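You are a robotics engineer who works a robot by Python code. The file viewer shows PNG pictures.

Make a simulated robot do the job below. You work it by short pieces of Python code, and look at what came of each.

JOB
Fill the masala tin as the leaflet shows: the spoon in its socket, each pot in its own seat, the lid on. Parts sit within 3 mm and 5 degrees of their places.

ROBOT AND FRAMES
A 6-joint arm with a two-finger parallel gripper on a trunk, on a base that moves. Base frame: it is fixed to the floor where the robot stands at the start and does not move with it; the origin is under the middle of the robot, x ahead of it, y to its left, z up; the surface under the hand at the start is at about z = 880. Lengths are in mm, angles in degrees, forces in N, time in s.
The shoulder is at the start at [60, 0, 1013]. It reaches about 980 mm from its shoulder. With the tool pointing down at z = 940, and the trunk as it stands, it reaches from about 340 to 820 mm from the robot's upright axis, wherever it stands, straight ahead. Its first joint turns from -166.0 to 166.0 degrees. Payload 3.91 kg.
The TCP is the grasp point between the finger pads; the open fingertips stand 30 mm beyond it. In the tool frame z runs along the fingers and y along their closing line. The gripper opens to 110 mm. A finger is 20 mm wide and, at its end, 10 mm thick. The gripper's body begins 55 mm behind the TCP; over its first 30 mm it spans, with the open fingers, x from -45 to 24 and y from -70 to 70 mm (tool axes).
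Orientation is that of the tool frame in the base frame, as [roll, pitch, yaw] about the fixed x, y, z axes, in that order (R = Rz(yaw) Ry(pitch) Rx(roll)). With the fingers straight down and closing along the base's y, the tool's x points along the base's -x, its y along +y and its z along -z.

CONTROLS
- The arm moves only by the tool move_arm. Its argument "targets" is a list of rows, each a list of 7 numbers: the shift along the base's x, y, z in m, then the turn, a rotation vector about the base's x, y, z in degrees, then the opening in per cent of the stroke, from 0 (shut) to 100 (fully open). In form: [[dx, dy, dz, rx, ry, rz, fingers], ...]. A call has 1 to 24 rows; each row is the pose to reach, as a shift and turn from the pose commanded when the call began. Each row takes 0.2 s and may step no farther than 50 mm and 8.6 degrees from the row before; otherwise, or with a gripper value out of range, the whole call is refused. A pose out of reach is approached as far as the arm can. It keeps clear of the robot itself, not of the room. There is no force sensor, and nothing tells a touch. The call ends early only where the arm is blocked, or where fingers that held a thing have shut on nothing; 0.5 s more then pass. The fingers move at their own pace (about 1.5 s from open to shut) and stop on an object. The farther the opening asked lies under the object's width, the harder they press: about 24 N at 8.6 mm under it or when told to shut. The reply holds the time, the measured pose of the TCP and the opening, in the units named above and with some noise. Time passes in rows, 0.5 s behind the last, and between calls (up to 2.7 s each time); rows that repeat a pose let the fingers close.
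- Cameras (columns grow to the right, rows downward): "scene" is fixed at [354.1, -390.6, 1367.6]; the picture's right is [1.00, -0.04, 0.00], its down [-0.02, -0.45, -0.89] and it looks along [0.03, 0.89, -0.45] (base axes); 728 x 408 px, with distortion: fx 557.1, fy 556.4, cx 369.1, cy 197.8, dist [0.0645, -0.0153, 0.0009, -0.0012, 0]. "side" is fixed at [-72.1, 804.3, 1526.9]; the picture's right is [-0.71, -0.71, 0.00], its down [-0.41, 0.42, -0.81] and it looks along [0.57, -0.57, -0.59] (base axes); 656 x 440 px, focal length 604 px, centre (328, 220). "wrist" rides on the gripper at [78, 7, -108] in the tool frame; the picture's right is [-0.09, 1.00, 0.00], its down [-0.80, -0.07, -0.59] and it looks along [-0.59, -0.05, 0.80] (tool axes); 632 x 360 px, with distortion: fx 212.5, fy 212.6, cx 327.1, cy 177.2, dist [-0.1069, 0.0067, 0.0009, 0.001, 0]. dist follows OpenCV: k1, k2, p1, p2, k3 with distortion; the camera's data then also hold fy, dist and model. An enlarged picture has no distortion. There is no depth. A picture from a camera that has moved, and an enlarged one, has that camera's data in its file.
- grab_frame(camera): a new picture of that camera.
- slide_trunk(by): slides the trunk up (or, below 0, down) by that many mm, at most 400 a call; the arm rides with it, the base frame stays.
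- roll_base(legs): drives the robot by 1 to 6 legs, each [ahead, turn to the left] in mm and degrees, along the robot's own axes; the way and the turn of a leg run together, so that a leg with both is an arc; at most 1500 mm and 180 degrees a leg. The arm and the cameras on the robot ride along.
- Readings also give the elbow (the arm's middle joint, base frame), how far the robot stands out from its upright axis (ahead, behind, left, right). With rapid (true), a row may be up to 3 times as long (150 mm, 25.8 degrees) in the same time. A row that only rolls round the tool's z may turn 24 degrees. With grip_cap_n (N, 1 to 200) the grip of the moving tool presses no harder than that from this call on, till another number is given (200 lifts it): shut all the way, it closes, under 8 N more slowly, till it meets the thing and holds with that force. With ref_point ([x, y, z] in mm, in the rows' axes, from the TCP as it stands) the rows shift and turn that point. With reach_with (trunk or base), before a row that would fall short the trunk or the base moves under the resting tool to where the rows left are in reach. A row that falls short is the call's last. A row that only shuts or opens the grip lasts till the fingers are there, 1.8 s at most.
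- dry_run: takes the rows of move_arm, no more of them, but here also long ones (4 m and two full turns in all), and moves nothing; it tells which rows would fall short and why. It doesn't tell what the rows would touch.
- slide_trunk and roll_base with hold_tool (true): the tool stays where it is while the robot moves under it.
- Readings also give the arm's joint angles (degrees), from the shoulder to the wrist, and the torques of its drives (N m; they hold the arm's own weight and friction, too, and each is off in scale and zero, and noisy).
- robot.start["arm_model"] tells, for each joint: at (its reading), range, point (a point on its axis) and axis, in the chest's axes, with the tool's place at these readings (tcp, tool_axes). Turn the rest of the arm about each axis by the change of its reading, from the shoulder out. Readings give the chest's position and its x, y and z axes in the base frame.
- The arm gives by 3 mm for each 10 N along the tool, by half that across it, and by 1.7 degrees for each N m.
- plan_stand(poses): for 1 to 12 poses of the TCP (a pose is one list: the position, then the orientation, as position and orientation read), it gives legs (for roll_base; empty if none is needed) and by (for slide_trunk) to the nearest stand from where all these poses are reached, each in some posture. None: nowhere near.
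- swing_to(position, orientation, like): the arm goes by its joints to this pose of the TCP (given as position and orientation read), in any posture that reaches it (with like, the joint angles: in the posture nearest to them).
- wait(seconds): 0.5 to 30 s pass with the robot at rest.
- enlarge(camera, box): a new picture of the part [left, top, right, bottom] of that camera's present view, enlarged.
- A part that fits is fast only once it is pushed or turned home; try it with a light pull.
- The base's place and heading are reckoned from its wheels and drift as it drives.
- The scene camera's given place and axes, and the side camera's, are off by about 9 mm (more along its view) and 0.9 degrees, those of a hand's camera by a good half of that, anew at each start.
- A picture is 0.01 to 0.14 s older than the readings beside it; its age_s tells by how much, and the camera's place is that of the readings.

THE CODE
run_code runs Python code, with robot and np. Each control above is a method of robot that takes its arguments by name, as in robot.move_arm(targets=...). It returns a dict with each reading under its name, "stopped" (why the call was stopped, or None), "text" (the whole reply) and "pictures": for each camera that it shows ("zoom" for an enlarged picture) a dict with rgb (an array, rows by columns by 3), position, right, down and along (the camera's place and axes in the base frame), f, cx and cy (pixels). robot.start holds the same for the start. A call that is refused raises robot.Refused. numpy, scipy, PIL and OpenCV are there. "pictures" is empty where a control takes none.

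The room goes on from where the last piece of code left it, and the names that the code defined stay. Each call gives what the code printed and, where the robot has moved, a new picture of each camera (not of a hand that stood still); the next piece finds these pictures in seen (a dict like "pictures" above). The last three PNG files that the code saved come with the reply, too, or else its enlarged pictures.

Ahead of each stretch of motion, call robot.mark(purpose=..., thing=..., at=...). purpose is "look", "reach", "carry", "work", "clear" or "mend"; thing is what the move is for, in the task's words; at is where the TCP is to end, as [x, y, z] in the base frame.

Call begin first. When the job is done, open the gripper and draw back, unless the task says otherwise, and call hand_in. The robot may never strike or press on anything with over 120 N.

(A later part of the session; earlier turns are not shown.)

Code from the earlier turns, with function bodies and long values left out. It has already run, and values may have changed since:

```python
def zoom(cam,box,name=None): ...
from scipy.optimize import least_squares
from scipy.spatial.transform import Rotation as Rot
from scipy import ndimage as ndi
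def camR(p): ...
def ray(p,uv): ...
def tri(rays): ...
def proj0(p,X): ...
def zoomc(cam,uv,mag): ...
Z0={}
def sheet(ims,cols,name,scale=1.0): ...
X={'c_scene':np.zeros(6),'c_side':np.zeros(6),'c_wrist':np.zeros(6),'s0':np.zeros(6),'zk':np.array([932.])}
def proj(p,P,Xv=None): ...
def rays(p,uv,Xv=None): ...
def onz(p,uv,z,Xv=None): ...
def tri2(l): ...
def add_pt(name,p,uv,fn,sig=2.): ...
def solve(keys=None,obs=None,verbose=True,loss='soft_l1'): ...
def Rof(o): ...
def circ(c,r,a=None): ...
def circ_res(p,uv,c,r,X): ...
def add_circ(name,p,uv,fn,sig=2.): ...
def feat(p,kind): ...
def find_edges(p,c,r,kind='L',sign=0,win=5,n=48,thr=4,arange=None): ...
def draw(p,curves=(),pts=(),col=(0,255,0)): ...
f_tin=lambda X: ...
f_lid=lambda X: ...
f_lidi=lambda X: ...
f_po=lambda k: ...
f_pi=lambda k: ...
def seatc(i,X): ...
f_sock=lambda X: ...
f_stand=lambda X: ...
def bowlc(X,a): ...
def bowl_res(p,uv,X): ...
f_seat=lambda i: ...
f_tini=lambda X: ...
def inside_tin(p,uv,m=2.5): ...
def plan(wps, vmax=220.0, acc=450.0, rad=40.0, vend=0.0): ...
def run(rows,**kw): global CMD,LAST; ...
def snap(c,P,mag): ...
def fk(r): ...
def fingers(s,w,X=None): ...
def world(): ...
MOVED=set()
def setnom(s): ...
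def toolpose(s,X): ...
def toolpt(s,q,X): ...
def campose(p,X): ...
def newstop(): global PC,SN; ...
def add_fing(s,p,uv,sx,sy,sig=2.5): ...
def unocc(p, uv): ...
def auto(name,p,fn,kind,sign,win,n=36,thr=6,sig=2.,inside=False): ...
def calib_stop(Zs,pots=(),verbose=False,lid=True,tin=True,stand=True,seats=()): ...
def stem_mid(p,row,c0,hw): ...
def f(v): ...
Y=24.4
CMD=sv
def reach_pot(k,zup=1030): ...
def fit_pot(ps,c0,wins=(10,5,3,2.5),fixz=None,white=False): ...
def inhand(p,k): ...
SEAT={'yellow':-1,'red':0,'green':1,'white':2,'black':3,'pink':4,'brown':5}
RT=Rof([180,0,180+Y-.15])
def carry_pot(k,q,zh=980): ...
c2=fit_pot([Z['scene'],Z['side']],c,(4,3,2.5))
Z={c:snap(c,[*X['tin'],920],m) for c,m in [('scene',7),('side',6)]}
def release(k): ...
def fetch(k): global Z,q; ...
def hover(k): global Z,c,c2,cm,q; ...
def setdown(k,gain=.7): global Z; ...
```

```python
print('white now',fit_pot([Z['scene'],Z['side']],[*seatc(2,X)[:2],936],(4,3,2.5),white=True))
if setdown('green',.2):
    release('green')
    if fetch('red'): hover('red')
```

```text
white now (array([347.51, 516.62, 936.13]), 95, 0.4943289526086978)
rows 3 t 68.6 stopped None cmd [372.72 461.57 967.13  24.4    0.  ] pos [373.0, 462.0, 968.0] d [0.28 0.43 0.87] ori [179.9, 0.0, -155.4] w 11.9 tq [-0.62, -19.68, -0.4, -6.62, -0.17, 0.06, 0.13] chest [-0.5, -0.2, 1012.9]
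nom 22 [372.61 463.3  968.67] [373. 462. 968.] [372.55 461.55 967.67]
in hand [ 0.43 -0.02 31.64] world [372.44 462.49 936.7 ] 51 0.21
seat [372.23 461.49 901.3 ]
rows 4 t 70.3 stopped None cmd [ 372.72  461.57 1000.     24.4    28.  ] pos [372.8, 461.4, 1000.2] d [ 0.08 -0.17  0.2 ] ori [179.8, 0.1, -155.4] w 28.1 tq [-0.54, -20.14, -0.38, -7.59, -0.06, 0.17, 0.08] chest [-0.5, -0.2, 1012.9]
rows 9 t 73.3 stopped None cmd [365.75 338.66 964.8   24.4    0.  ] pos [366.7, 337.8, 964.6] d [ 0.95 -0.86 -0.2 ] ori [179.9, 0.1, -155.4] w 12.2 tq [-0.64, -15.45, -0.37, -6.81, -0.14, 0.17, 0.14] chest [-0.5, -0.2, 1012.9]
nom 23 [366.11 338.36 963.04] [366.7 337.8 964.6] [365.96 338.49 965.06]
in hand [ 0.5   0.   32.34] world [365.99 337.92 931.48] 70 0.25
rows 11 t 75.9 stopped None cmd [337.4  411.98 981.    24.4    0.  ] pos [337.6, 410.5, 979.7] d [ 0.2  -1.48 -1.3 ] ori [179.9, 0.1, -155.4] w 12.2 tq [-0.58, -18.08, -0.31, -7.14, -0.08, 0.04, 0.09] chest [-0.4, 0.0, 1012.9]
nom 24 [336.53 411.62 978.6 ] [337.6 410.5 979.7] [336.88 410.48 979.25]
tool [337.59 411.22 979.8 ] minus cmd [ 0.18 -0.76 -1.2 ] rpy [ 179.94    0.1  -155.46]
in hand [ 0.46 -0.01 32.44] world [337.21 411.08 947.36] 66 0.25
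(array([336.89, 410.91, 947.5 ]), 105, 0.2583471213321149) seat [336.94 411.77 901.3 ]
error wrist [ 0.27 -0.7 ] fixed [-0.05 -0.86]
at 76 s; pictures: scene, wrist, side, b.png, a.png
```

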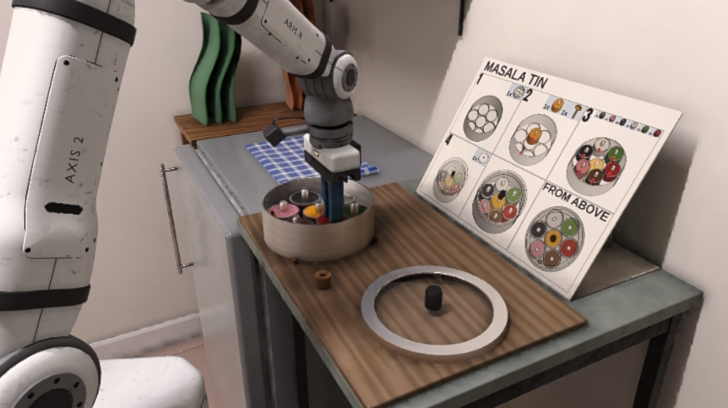

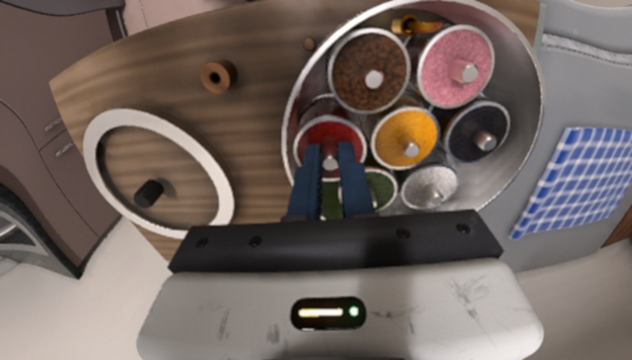

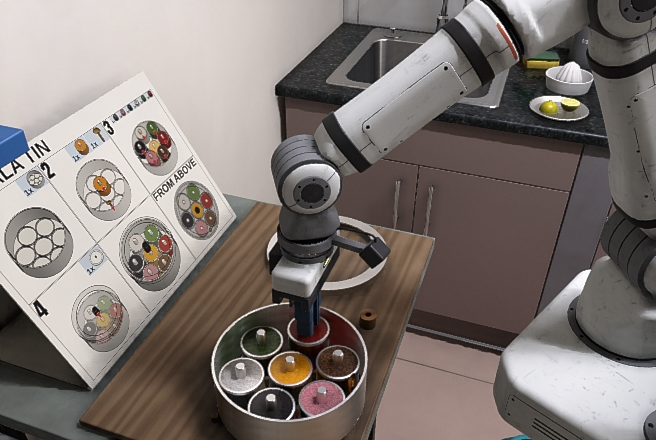

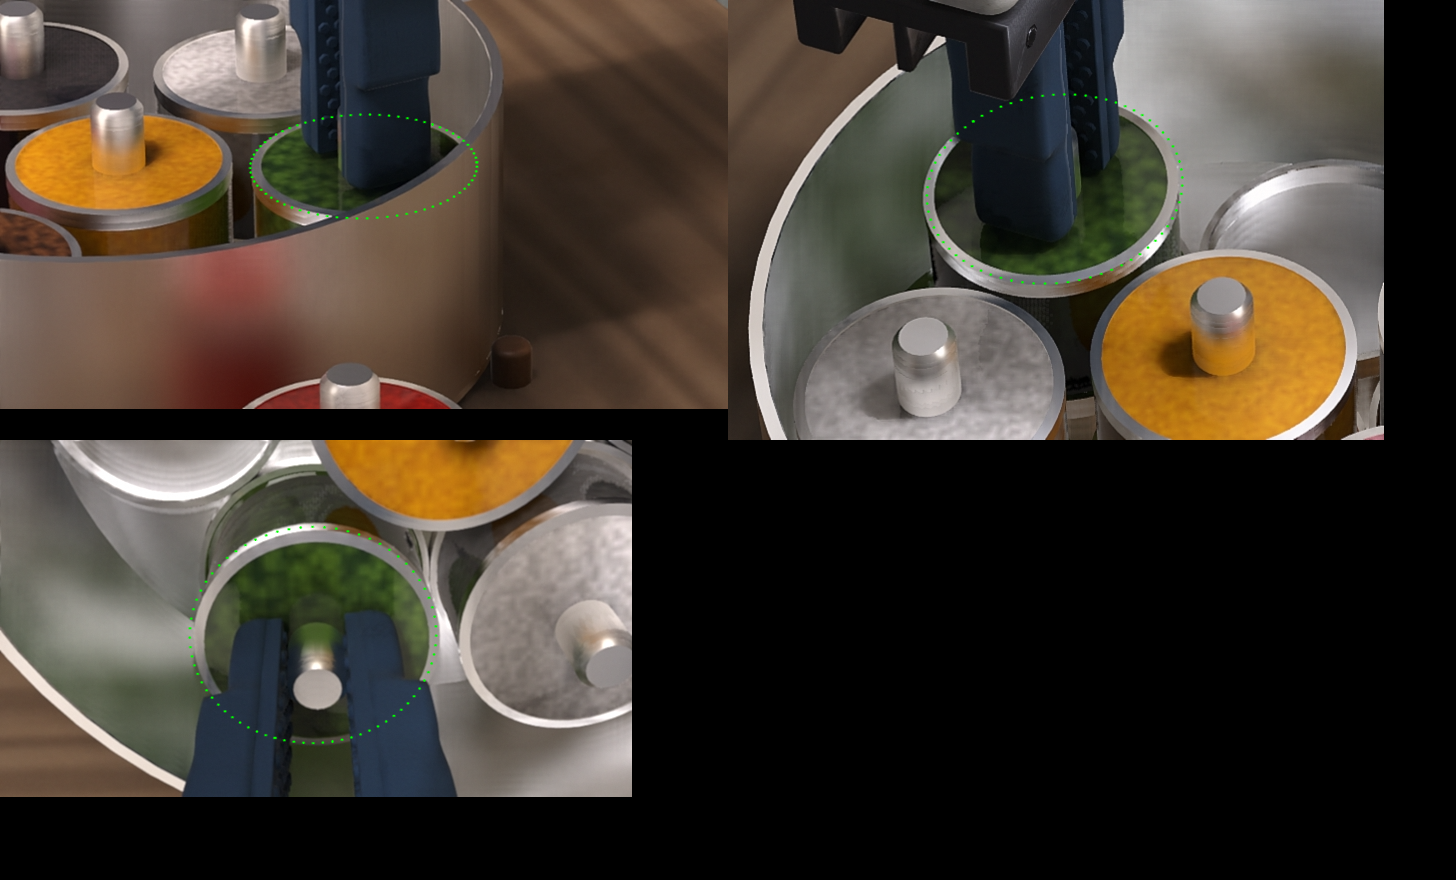

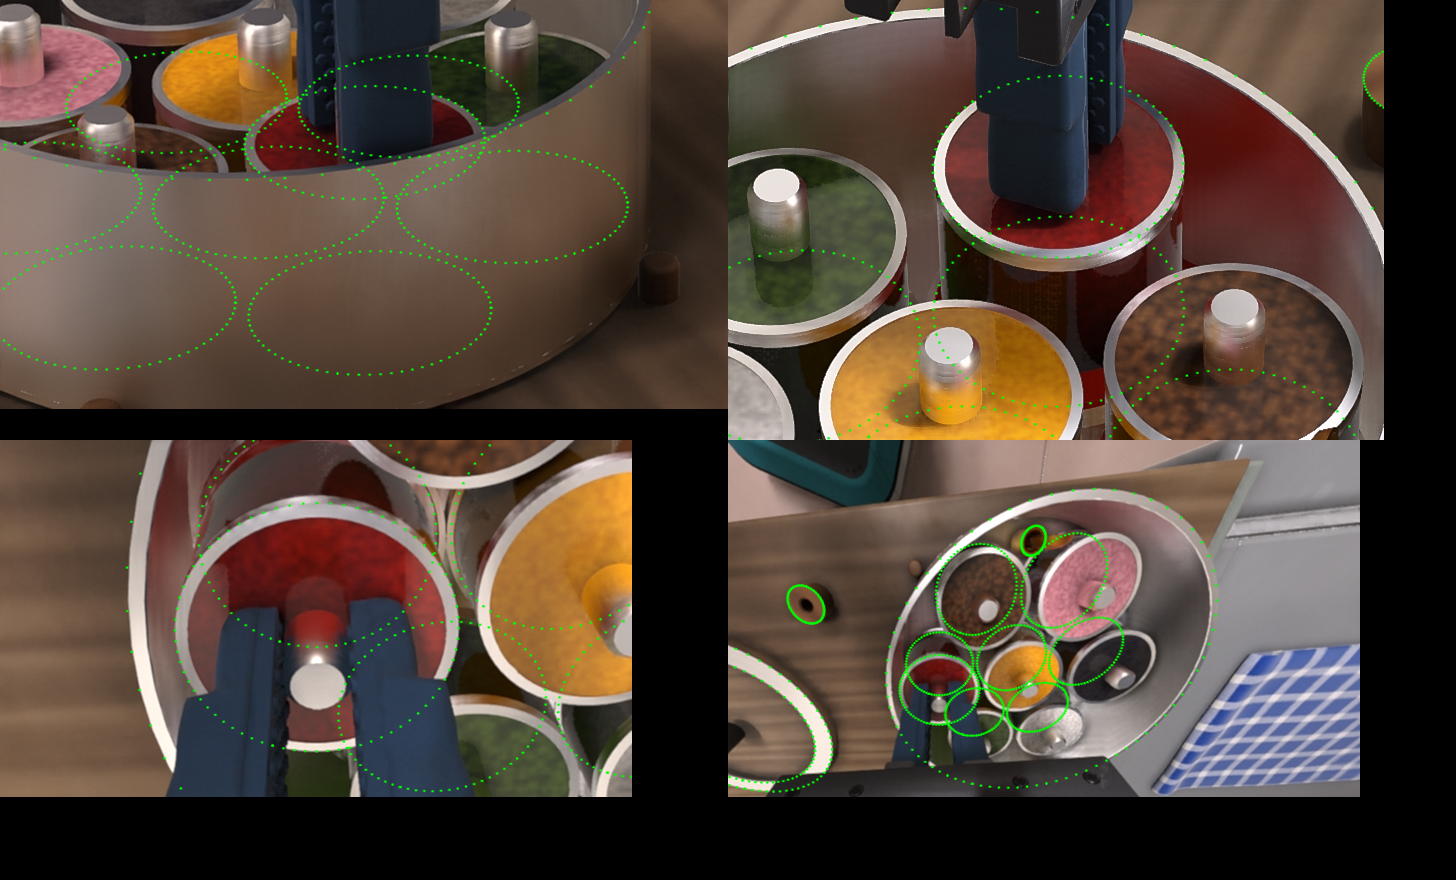

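```python
print('lid knob top',tri2([(Z0['lid','side'],(330,134)),(Z0['lid','wrist'],(315,226)),(Z0['lid','scene'],(365,120))]),X['lid'],X['lidzr'])
if setdown('red',.6):
    release('red')
    g=X['lid']+[-.4,.6]
    robot.mark(purpose='reach',thing='the lid',at=[g[0],g[1],938.])
    rows=plan([(*CMD[:2],1025,Y,28,220,25),(*g,1015,Y,46,220,45),(*g,950,Y,46,130,0),(*g,938,Y,46,45)])
    run(np.vstack([rows,[*g,938,Y,0]]),grip_cap_n=200);newstop()
    Z={'scene':snap('scene',[*X['tin'],935],5),'side':snap('side',[*X['tin'],940],3.7)}
    FIN={}
    for k,i in SEAT.items():
        c,n,e=fit_pot([Z['scene'],Z['side']],[*seatc(i,X)[:2],936.2],(3.5,2.5,2),white=k=='white');FIN[k]=c;print(k,c-[*seatc(i,X)[:2],0],n,round(e,2))
    Z['lw']=snap('wrist',toolpt(SN,(25,0,35),X),1.55);Z['ls']=snap('scene',[*X['lid'],905],4);Z['ld']=snap('side',[*X['lid'],905],4.5)
    sheet([draw(p,[circ(c,27.8) for c in FIN.values()]+[circ(*f_lid(X)),circ(*f_tin(X))]) for p in Z.values()],2,'a.png')
```

```text
lid knob top (array([474.38, 233.97, 930.24]), [np.float64(0.3233759118263395), np.float64(0.42948980956353544), np.float64(0.19534458266033594)]) [474.5  233.98] [904.61  99.75  81.73]
rows 3 t 76.8 stopped None cmd [337.34 412.44 968.97  24.4    0.  ] pos [337.1, 412.8, 968.6] d [-0.24  0.36 -0.37] ori [179.9, 0.0, -155.4] w 12.2 tq [-0.25, -18.19, -0.42, -6.74, -0.03, -0.01, 0.06] chest [-0.4, -0.1, 1012.9]
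nom 25 [337.32 413.28 968.97] [337.1 412.8 968.6] [336.81 411.84 968.38]
in hand [ 0.49 -0.05 32.34] world [336.8  412.82 936.45] 62 0.24
seat [336.94 411.77 901.3 ]
rows 4 t 78.5 stopped None cmd [ 337.34  412.44 1000.     24.4    28.  ] pos [336.6, 411.2, 1000.0] d [-0.74 -1.24  0.  ] ori [179.9, 0.1, -155.4] w 28.1 tq [-0.65, -17.03, -0.4, -7.6, -0.06, 0.21, 0.1] chest [-0.4, -0.1, 1012.9]
rows 12 t 81.8 stopped None cmd [474.1  234.58 938.    24.4    0.  ] pos [473.9, 235.0, 939.8] d [-0.2   0.42  1.8 ] ori [-179.9, -0.2, -155.5] w 23.6 tq [-0.12, -16.66, -0.32, -6.16, -0.25, -0.08, 0.12] chest [-0.7, -0.2, 1013.0]
nom 26 [474.01 235.96 937.95] [473.9 235.  939.8] [473.23 234.58 938.07]
yellow [  0.76  -0.39 936.26] 185 0.26
red [  0.38   0.14 936.22] 126 0.26
green [  0.37   0.78 936.27] 145 0.26
white [  0.74  -0.24 936.14] 175 0.28
black [ -0.66  -0.71 936.2 ] 151 0.26
pink [  0.48  -0.63 936.16] 128 0.26
brown [  1.    -0.16 936.13] 128 0.25
at 82 s; pictures: scene, wrist, side, b.png, a.png
```

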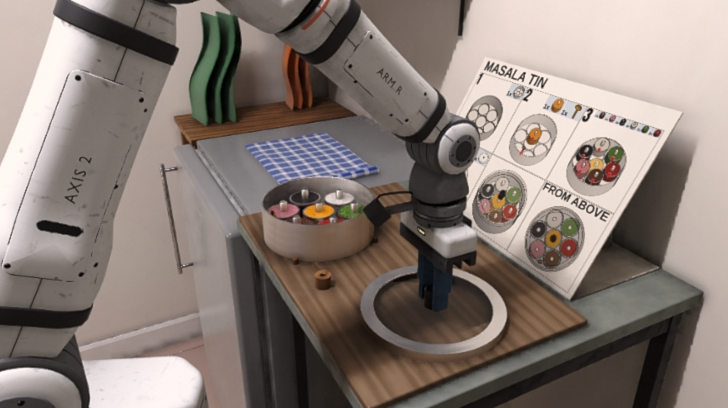

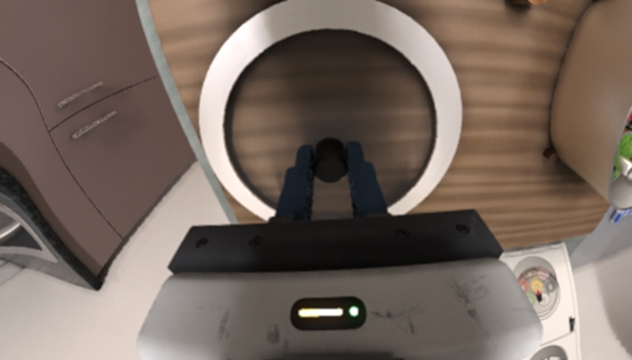

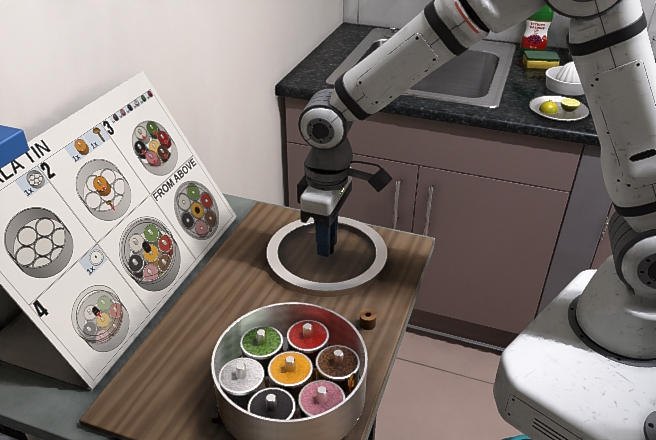

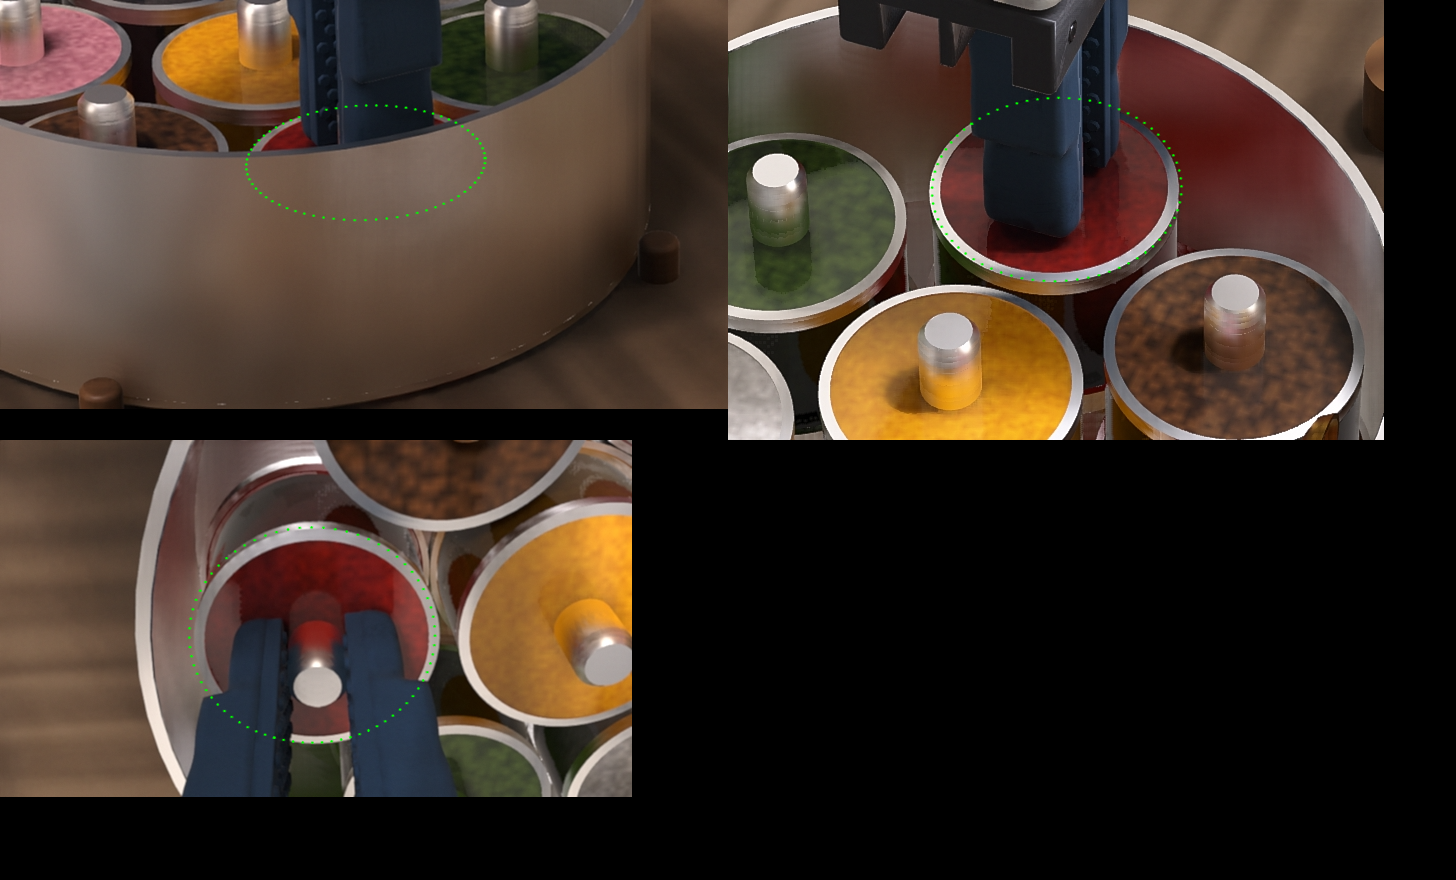

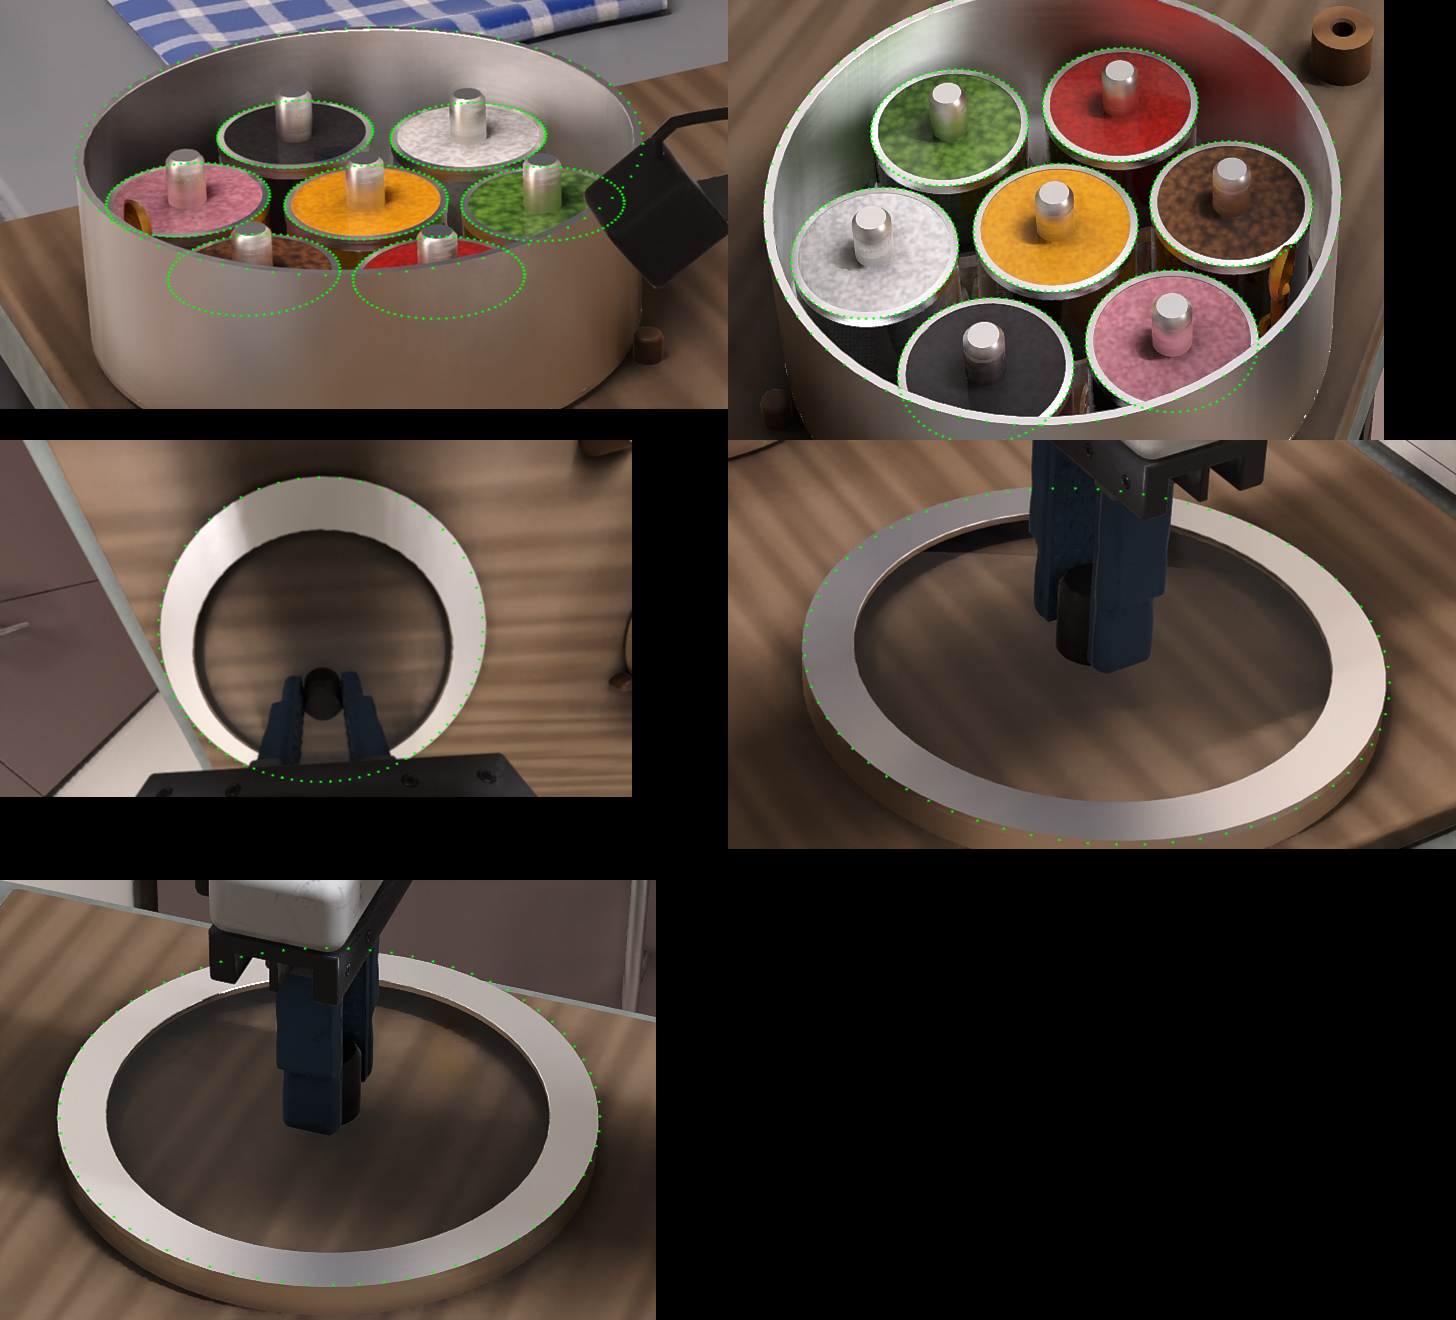

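```python
MOVED.add('lid')
def tcirc(v,r,a=None):
    P=circ([0,0,0],r,a);return P@Rot.from_rotvec(np.radians([v[3],v[4],0])).as_matrix().T+v[:3]
def fit_lid(ps,v0,wins=(8,5,3,2.5)):
    v=np.array(v0,float);ro,ri=X['lidzr'][1:]
    for w in wins:
        E=[];a=np.linspace(0,2*np.pi,72,endpoint=False)
        for p in ps:
            f=feat(p,'min');H,W=f.shape;s=np.arange(-w-1,w+1.01,.25)
            for r,sg in((ro,-1),(ri,1)):
                m=proj(p,tcirc(v,r,a));t=proj(p,tcirc(v,r,a+.01))-m;t/=np.linalg.norm(t,axis=1)[:,None]
                nn=np.c_[t[:,1],-t[:,0]];nn*=np.sign((nn*(proj(p,tcirc(v,r+.5,a))-m)).sum(1))[:,None]
                A=[];U=[];N=[]
                for ai,mi,ni in zip(a,m,nn):
                    if not(w+2<mi[0]<W-w-3 and w+2<mi[1]<H-w-3):continue
                    g=ndi.gaussian_filter1d(ndi.map_coordinates(f,[mi[1]+s*ni[1],mi[0]+s*ni[0]],order=1),2,order=1)*4*sg
                    i=np.argmax(g[4:-4])+4;u=mi+s[i]*ni
                    if g[i]>6 and 4<i<len(g)-5 and len(unocc(p,u[None])):A.append(ai);U.append(u);N.append(ni)
                if A:E.append((p,r,np.array(A),np.array(U),np.array(N)))
        res=least_squares(lambda v:np.concatenate([((proj(p,tcirc(v,r,A))-U)*N).sum(1) for p,r,A,U,N in E]),v,loss='soft_l1',f_scale=.5);v=res.x
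    return v,len(res.fun),round(float(np.median(np.abs(res.fun))),2)
vw=fit_lid([Z['lw']],[*X['lid'],904.6,0,0]);vf=fit_lid([Z['ls'],Z['ld']],[*X['lid'],904.6,0,0]);print(vw,vf)
o,R=toolpose(SN,X);ql=(vw[0][:3]-o)@R;print('in hand',ql)
tg=X['tin']-(RT@ql)[:2]
robot.mark(purpose='carry',thing='the lid',at=[tg[0],tg[1],996.])
run(plan([(*CMD[:2],1045,Y,0,170,45),(*tg,1045,Y,0,190,18),(*tg,1023,Y,0,80,0),(*tg,1013,Y,0,35)],acc=350));newstop()
def look_lid():
    global Z,vw,vf
    Z={'scene':snap('scene',[*X['tin'],955],4.6),'side':snap('side',[*X['tin'],965],3.1),'lw':snap('wrist',toolpt(SN,(25,0,35),X),1.55)}
    v0=np.r_[toolpt(SN,ql,X),0,0]
    vw=fit_lid([Z['lw']],v0);o,R=toolpose(SN,X);print('wrist',vw,'in hand',(vw[0][:3]-o)@R)
    vf=fit_lid([Z['scene'],Z['side']],vw[0],(4,3,2.5,2));print('fixed',vf,'off',vf[0][:2]-X['tin'])
    sheet([draw(p,[tcirc(vf[0],X['lidzr'][1]),tcirc(vf[0],X['lidzr'][2])]) for p in Z.values()],2,'a.png')
look_lid()
```

```text
(array([473.75, 235.13, 904.85,   0.12,  -0.04]), 105, 0.24) (array([473.81, 235.57, 904.66,   0.04,  -0.03]), 259, 0.25)
in hand [ 0.21 -0.17 34.02]
rows 15 t 85.3 stopped None cmd [ 311.66  467.43 1013.     24.4     0.  ] pos [311.8, 466.6, 1012.3] d [ 0.14 -0.83 -0.7 ] ori [179.9, 0.0, -155.6] w 23.5 tq [-0.71, -19.38, -0.41, -8.52, -0.09, 0.04, 0.11] chest [-0.5, -0.1, 1012.9]
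nom 27 [ 311.84  468.13 1012.98] [ 311.8  466.6 1012.3] [ 311.56  466.62 1013.81]
wrist (array([311.51, 467.45, 977.92,  -0.64,  -0.22]), 95, 0.24) in hand [ 0.24  0.16 34.72]
fixed (array([311.62, 467.  , 979.19,   0.17,  -0.13]), 172, 0.46) off [ 0.09 -0.19]
at 85 s; pictures: scene, wrist, side, a.png
```

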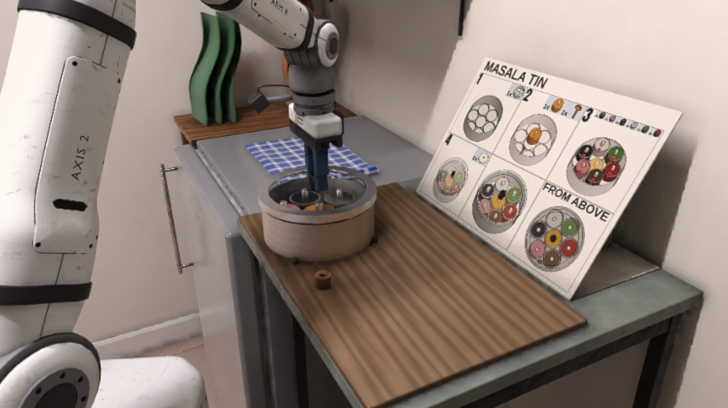

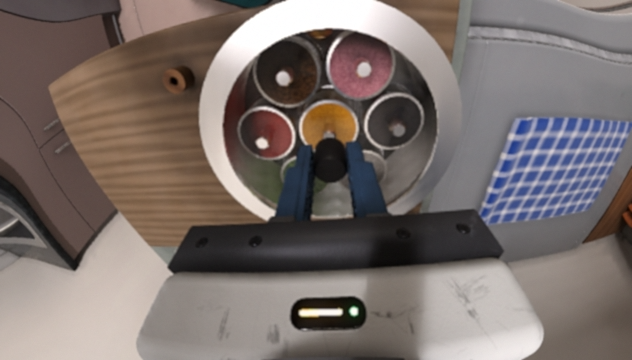

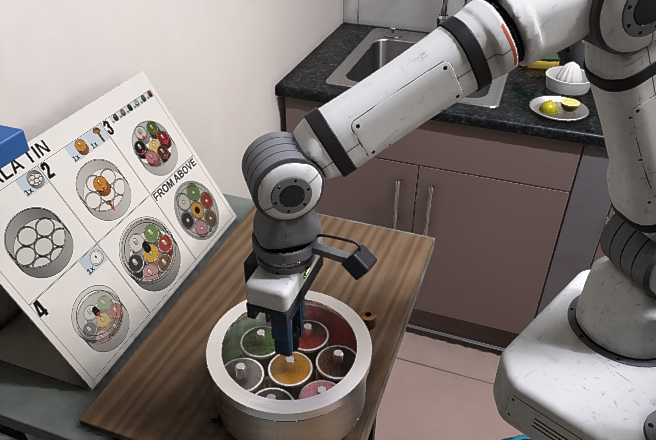

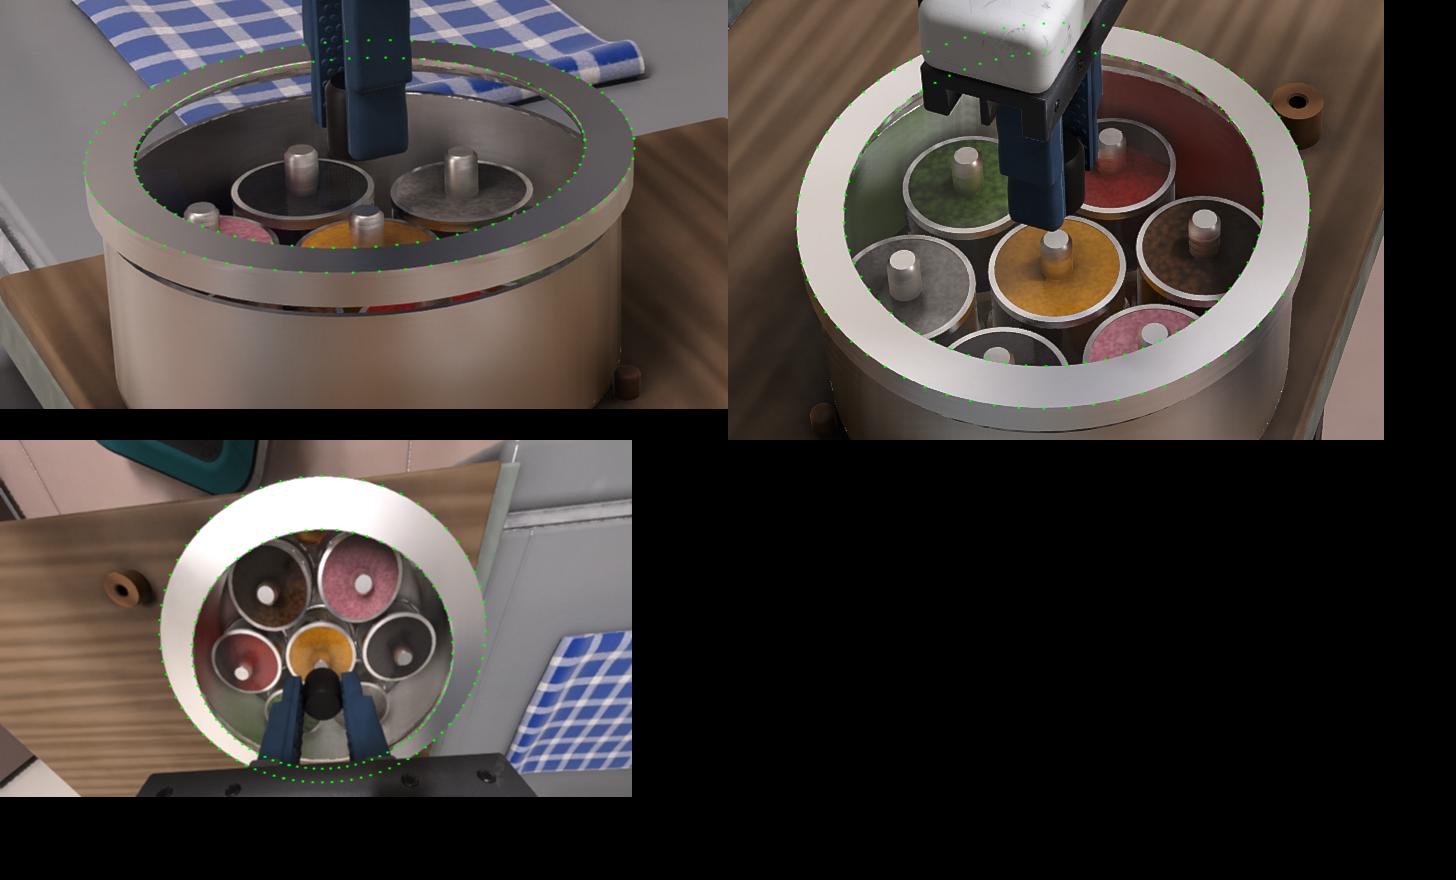

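```python
tg=CMD[:2]+[-.1,.3]
robot.mark(purpose='work',thing='the lid',at=[tg[0],tg[1],995.])
run(plan([(*tg,1000,Y,0,25,0),(*tg,991,Y,0,15)]));newstop();look_lid()
```

```text
rows 6 t 86.7 stopped None cmd [311.56 467.73 991.    24.4    0.  ] pos [313.1, 466.8, 997.4] d [ 1.54 -0.93  6.4 ] ori [-180.0, 0.0, -155.6] w 23.5 tq [-1.96, -14.13, -0.32, -4.19, 0.22, 0.07, 0.1] chest [-0.4, -0.5, 1013.1]
nom 28 [312.16 467.61 996.04] [313.1 466.8 997.4] [311.62 467.45 996.99]
wrist (array([312.35, 467.05, 962.38,  -0.32,  -0.02]), 96, 0.22) in hand [ 0.26 -0.06 34.34]
fixed (array([312.29, 467.36, 962.49,  -0.04,  -0.08]), 180, 0.26) off [0.76 0.18]
at 87 s; pictures: scene, wrist, side, a.png
```

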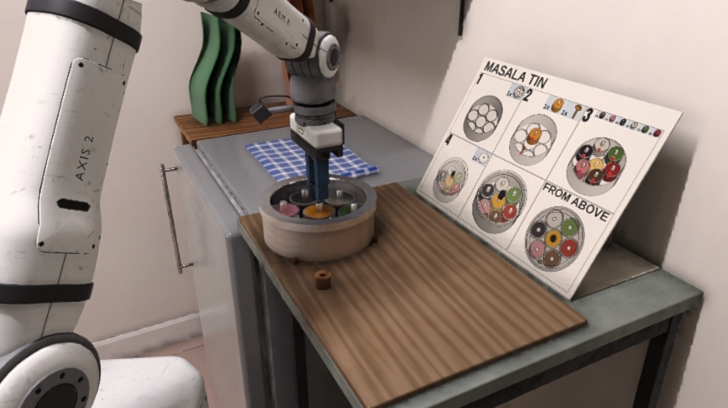

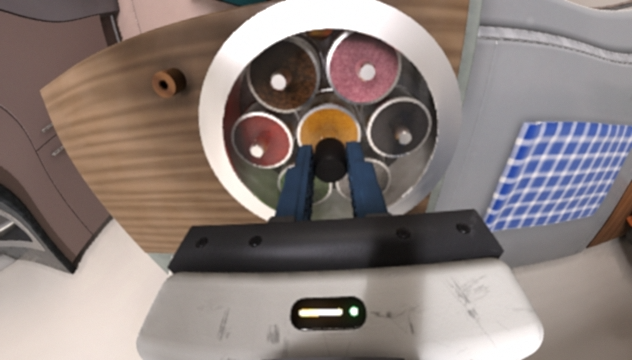

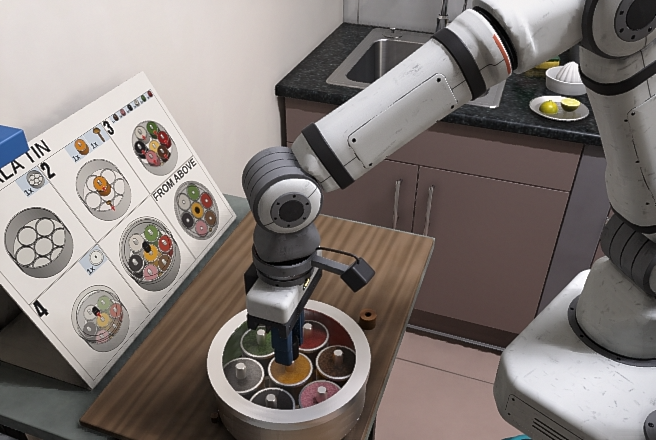

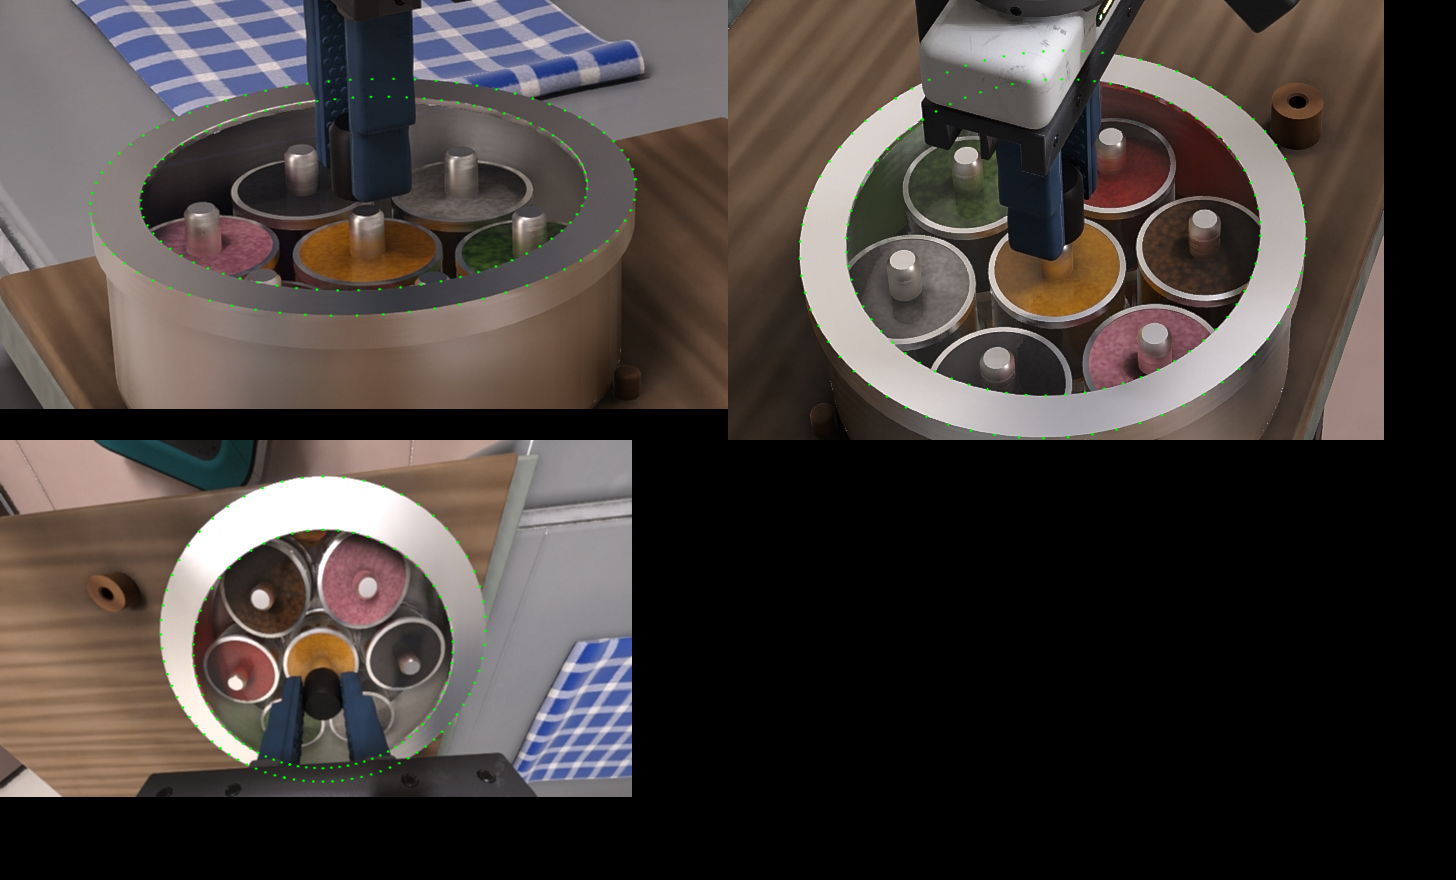

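```python
ims=[]
for p,c in [(Z0['lid','scene'],np.r_[X['lid'],X['lidzr'][0]]),(Z0['lid','side'],np.r_[X['lid'],X['lidzr'][0]])]:
    o,_=campose(p,X);a0=np.arctan2(c[1]-o[1],c[0]-o[0]);a=a0+np.linspace(-.35,.35,30)
    dz=np.arange(1.5,-6.1,-.5)
    prof=[ndi.map_coordinates(p['rgb'].astype(float).mean(2),proj(p,circ(c+[0,0,d],X['lidzr'][2],a)).T[::-1],order=1).mean() for d in dz]
    print(dict(zip(dz.tolist(),np.round(prof).tolist())))
A=snap('scene',vf[0][:3]+[0,80,0],10);B=snap('scene',vf[0][:3]+[-95,0,-6],12);C=snap('scene',vf[0][:3]+[95,0,-6],12);D=snap('scene',vf[0][:3]+[45,68,0],12)
sheet([A['rgb'],draw(D,[circ(np.r_[vf[0][:2],X['tinzr'][0]],X['lidzr'][2])]),B['rgb'],C['rgb']],2,'a.png');print(X['tinzr'])
```

```text
{1.5: 139.0, 1.0: 142.0, 0.5: 188.0, 0.0: 165.0, -0.5: 77.0, -1.0: 65.0, -1.5: 65.0, -2.0: 64.0, -2.5: 46.0, -3.0: 21.0, -3.5: 19.0, -4.0: 19.0, -4.5: 19.0, -5.0: 20.0, -5.5: 20.0, -6.0: 20.0}
{1.5: 180.0, 1.0: 180.0, 0.5: 210.0, 0.0: 172.0, -0.5: 82.0, -1.0: 83.0, -1.5: 86.0, -2.0: 90.0, -2.5: 61.0, -3.0: 27.0, -3.5: 28.0, -4.0: 29.0, -4.5: 29.0, -5.0: 29.0, -5.5: 29.0, -6.0: 30.0}
[959.38  95.39]
at 87 s; pictures: a.png
```

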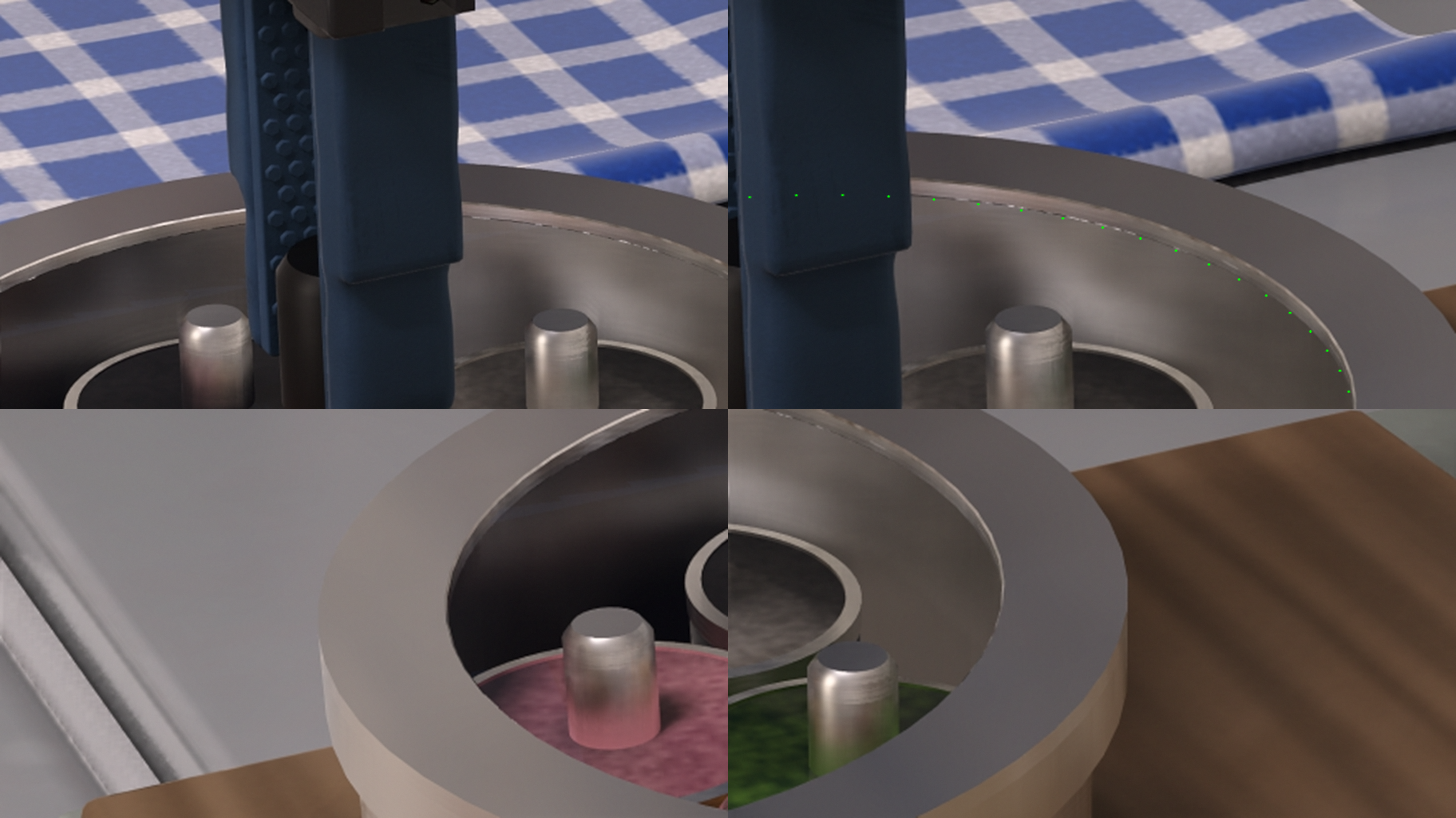

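```python
robot.mark(purpose='work',thing='the lid',at=[CMD[0],CMD[1],998.5])
run(plan([(*CMD[:2],998.7,Y,0,15)]));newstop();look_lid()
print(fit_pot([Z['scene'],Z['side']],FIN['white'],(3,2),white=True),FIN['white'])
```

```text
rows 3 t 87.7 stopped None cmd [311.56 467.73 998.7   24.4    0.  ] pos [310.4, 466.8, 998.4] d [-1.16 -0.93 -0.3 ] ori [179.9, 0.0, -155.6] w 23.5 tq [-0.68, -20.42, -0.35, -8.29, -0.03, 0.15, 0.1] chest [-0.5, -0.1, 1012.8]
nom 29 [310.8  467.34 998.39] [310.4 466.8 998.4] [310.   467.62 998.88]
wrist (array([310.34, 466.86, 964.11,  -0.19,  -0.1 ]), 96, 0.25) in hand [ 0.28 -0.13 34.29]
fixed (array([310.74, 467.48, 964.54,  -0.06,  -0.01]), 183, 0.28) off [-0.79  0.29]
(array([347.62, 516.49, 936.2 ]), 133, 0.2590379417323866) [347.55 516.66 936.14]
at 88 s; pictures: scene, wrist, side, a.png
```

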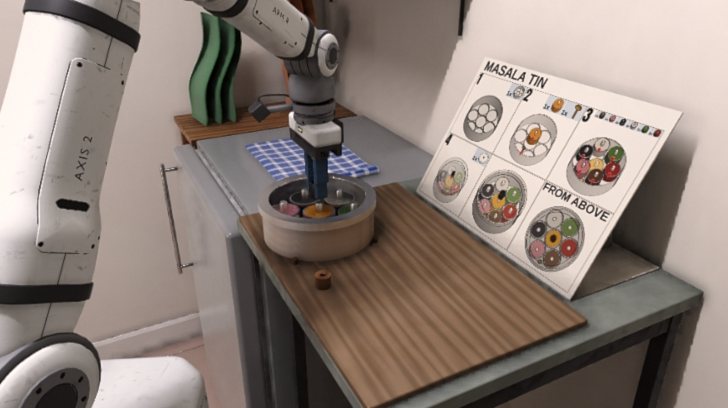

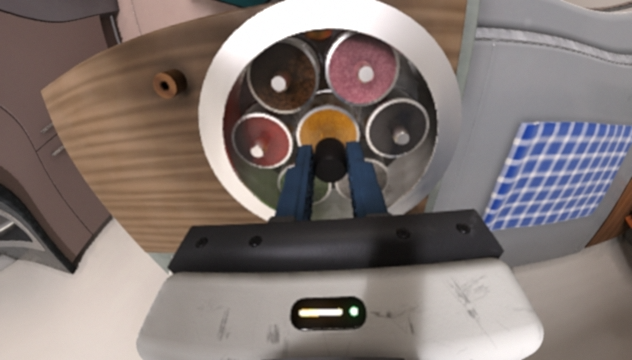

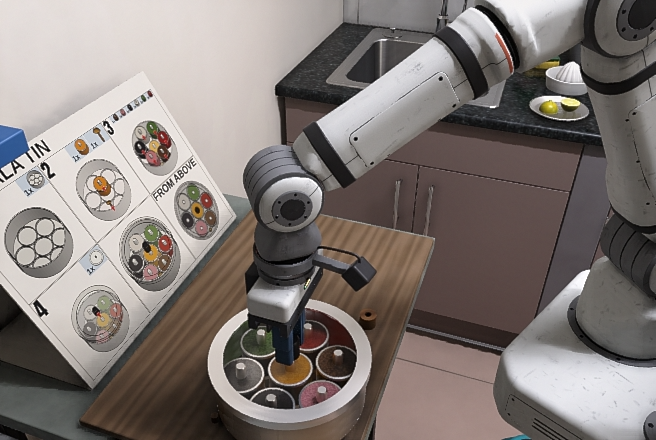

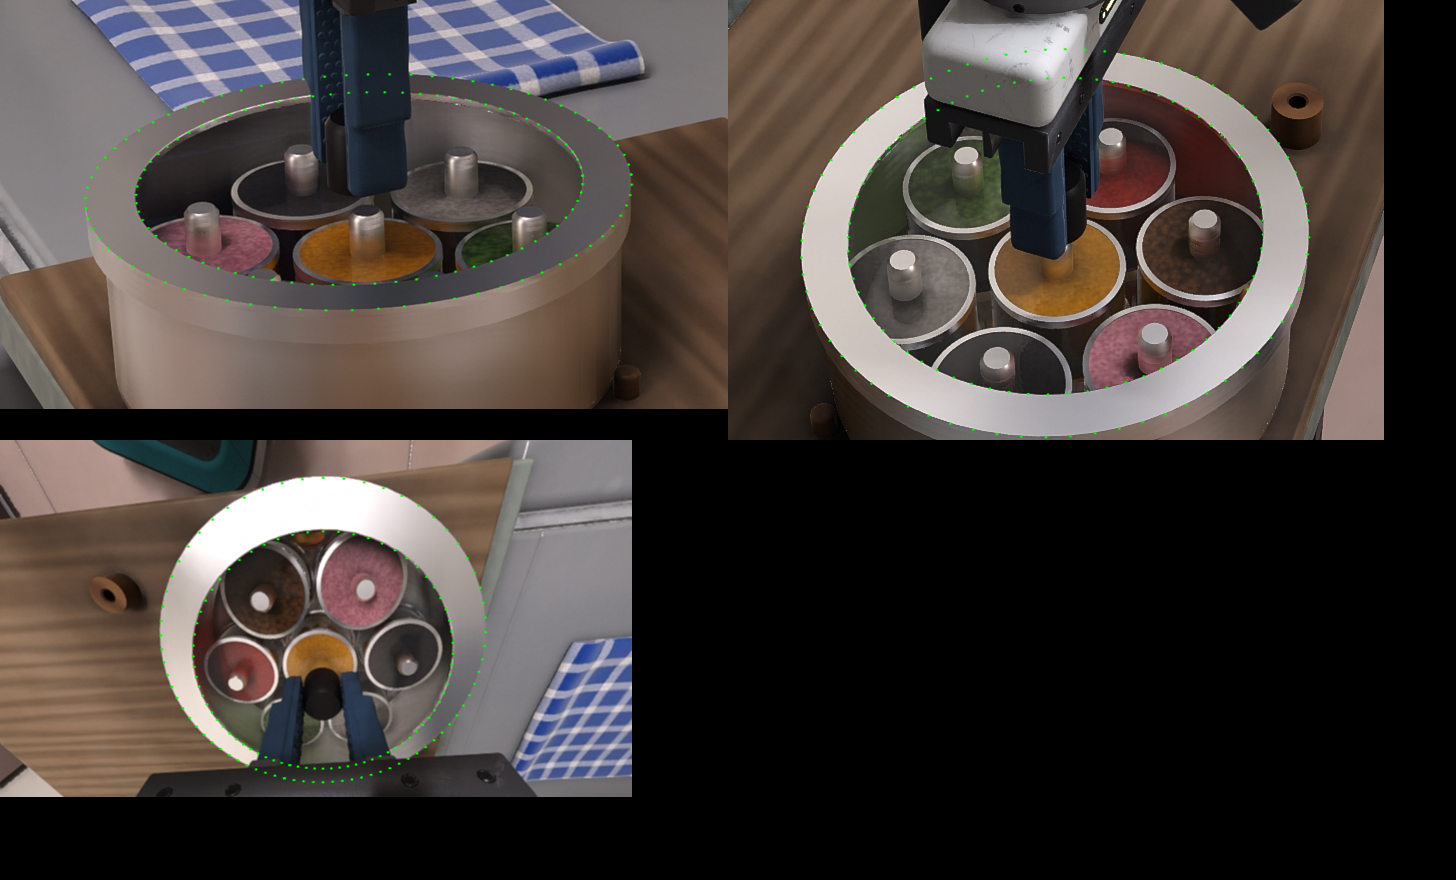

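```python
robot.mark(purpose='work',thing='the lid',at=[CMD[0],CMD[1],996.])
run(plan([(CMD[0],CMD[1]-.2,986,Y,0,15)]));newstop();look_lid()
```

```text
rows 5 t 88.8 stopped None cmd [311.56 467.53 986.    24.4    0.  ] pos [311.0, 466.6, 997.4] d [-0.56 -0.93 11.4 ] ori [179.7, 0.2, -155.5] w 23.5 tq [-0.91, -8.38, -0.35, -1.41, -0.16, -0.05, 0.1] chest [-0.6, -0.8, 1013.0]
nom 30 [311.43 466.49 994.96] [311.  466.6 997.4] [312.33 467.52 995.38]
wrist (array([310.96, 466.45, 961.96,  -0.17,  -0.16]), 96, 0.24) in hand [ 0.36 -0.15 34.22]
fixed (array([312.06, 467.8 , 962.46,  -0.05,  -0.06]), 177, 0.3) off [0.53 0.61]
at 89 s; pictures: scene, wrist, side, a.png
```

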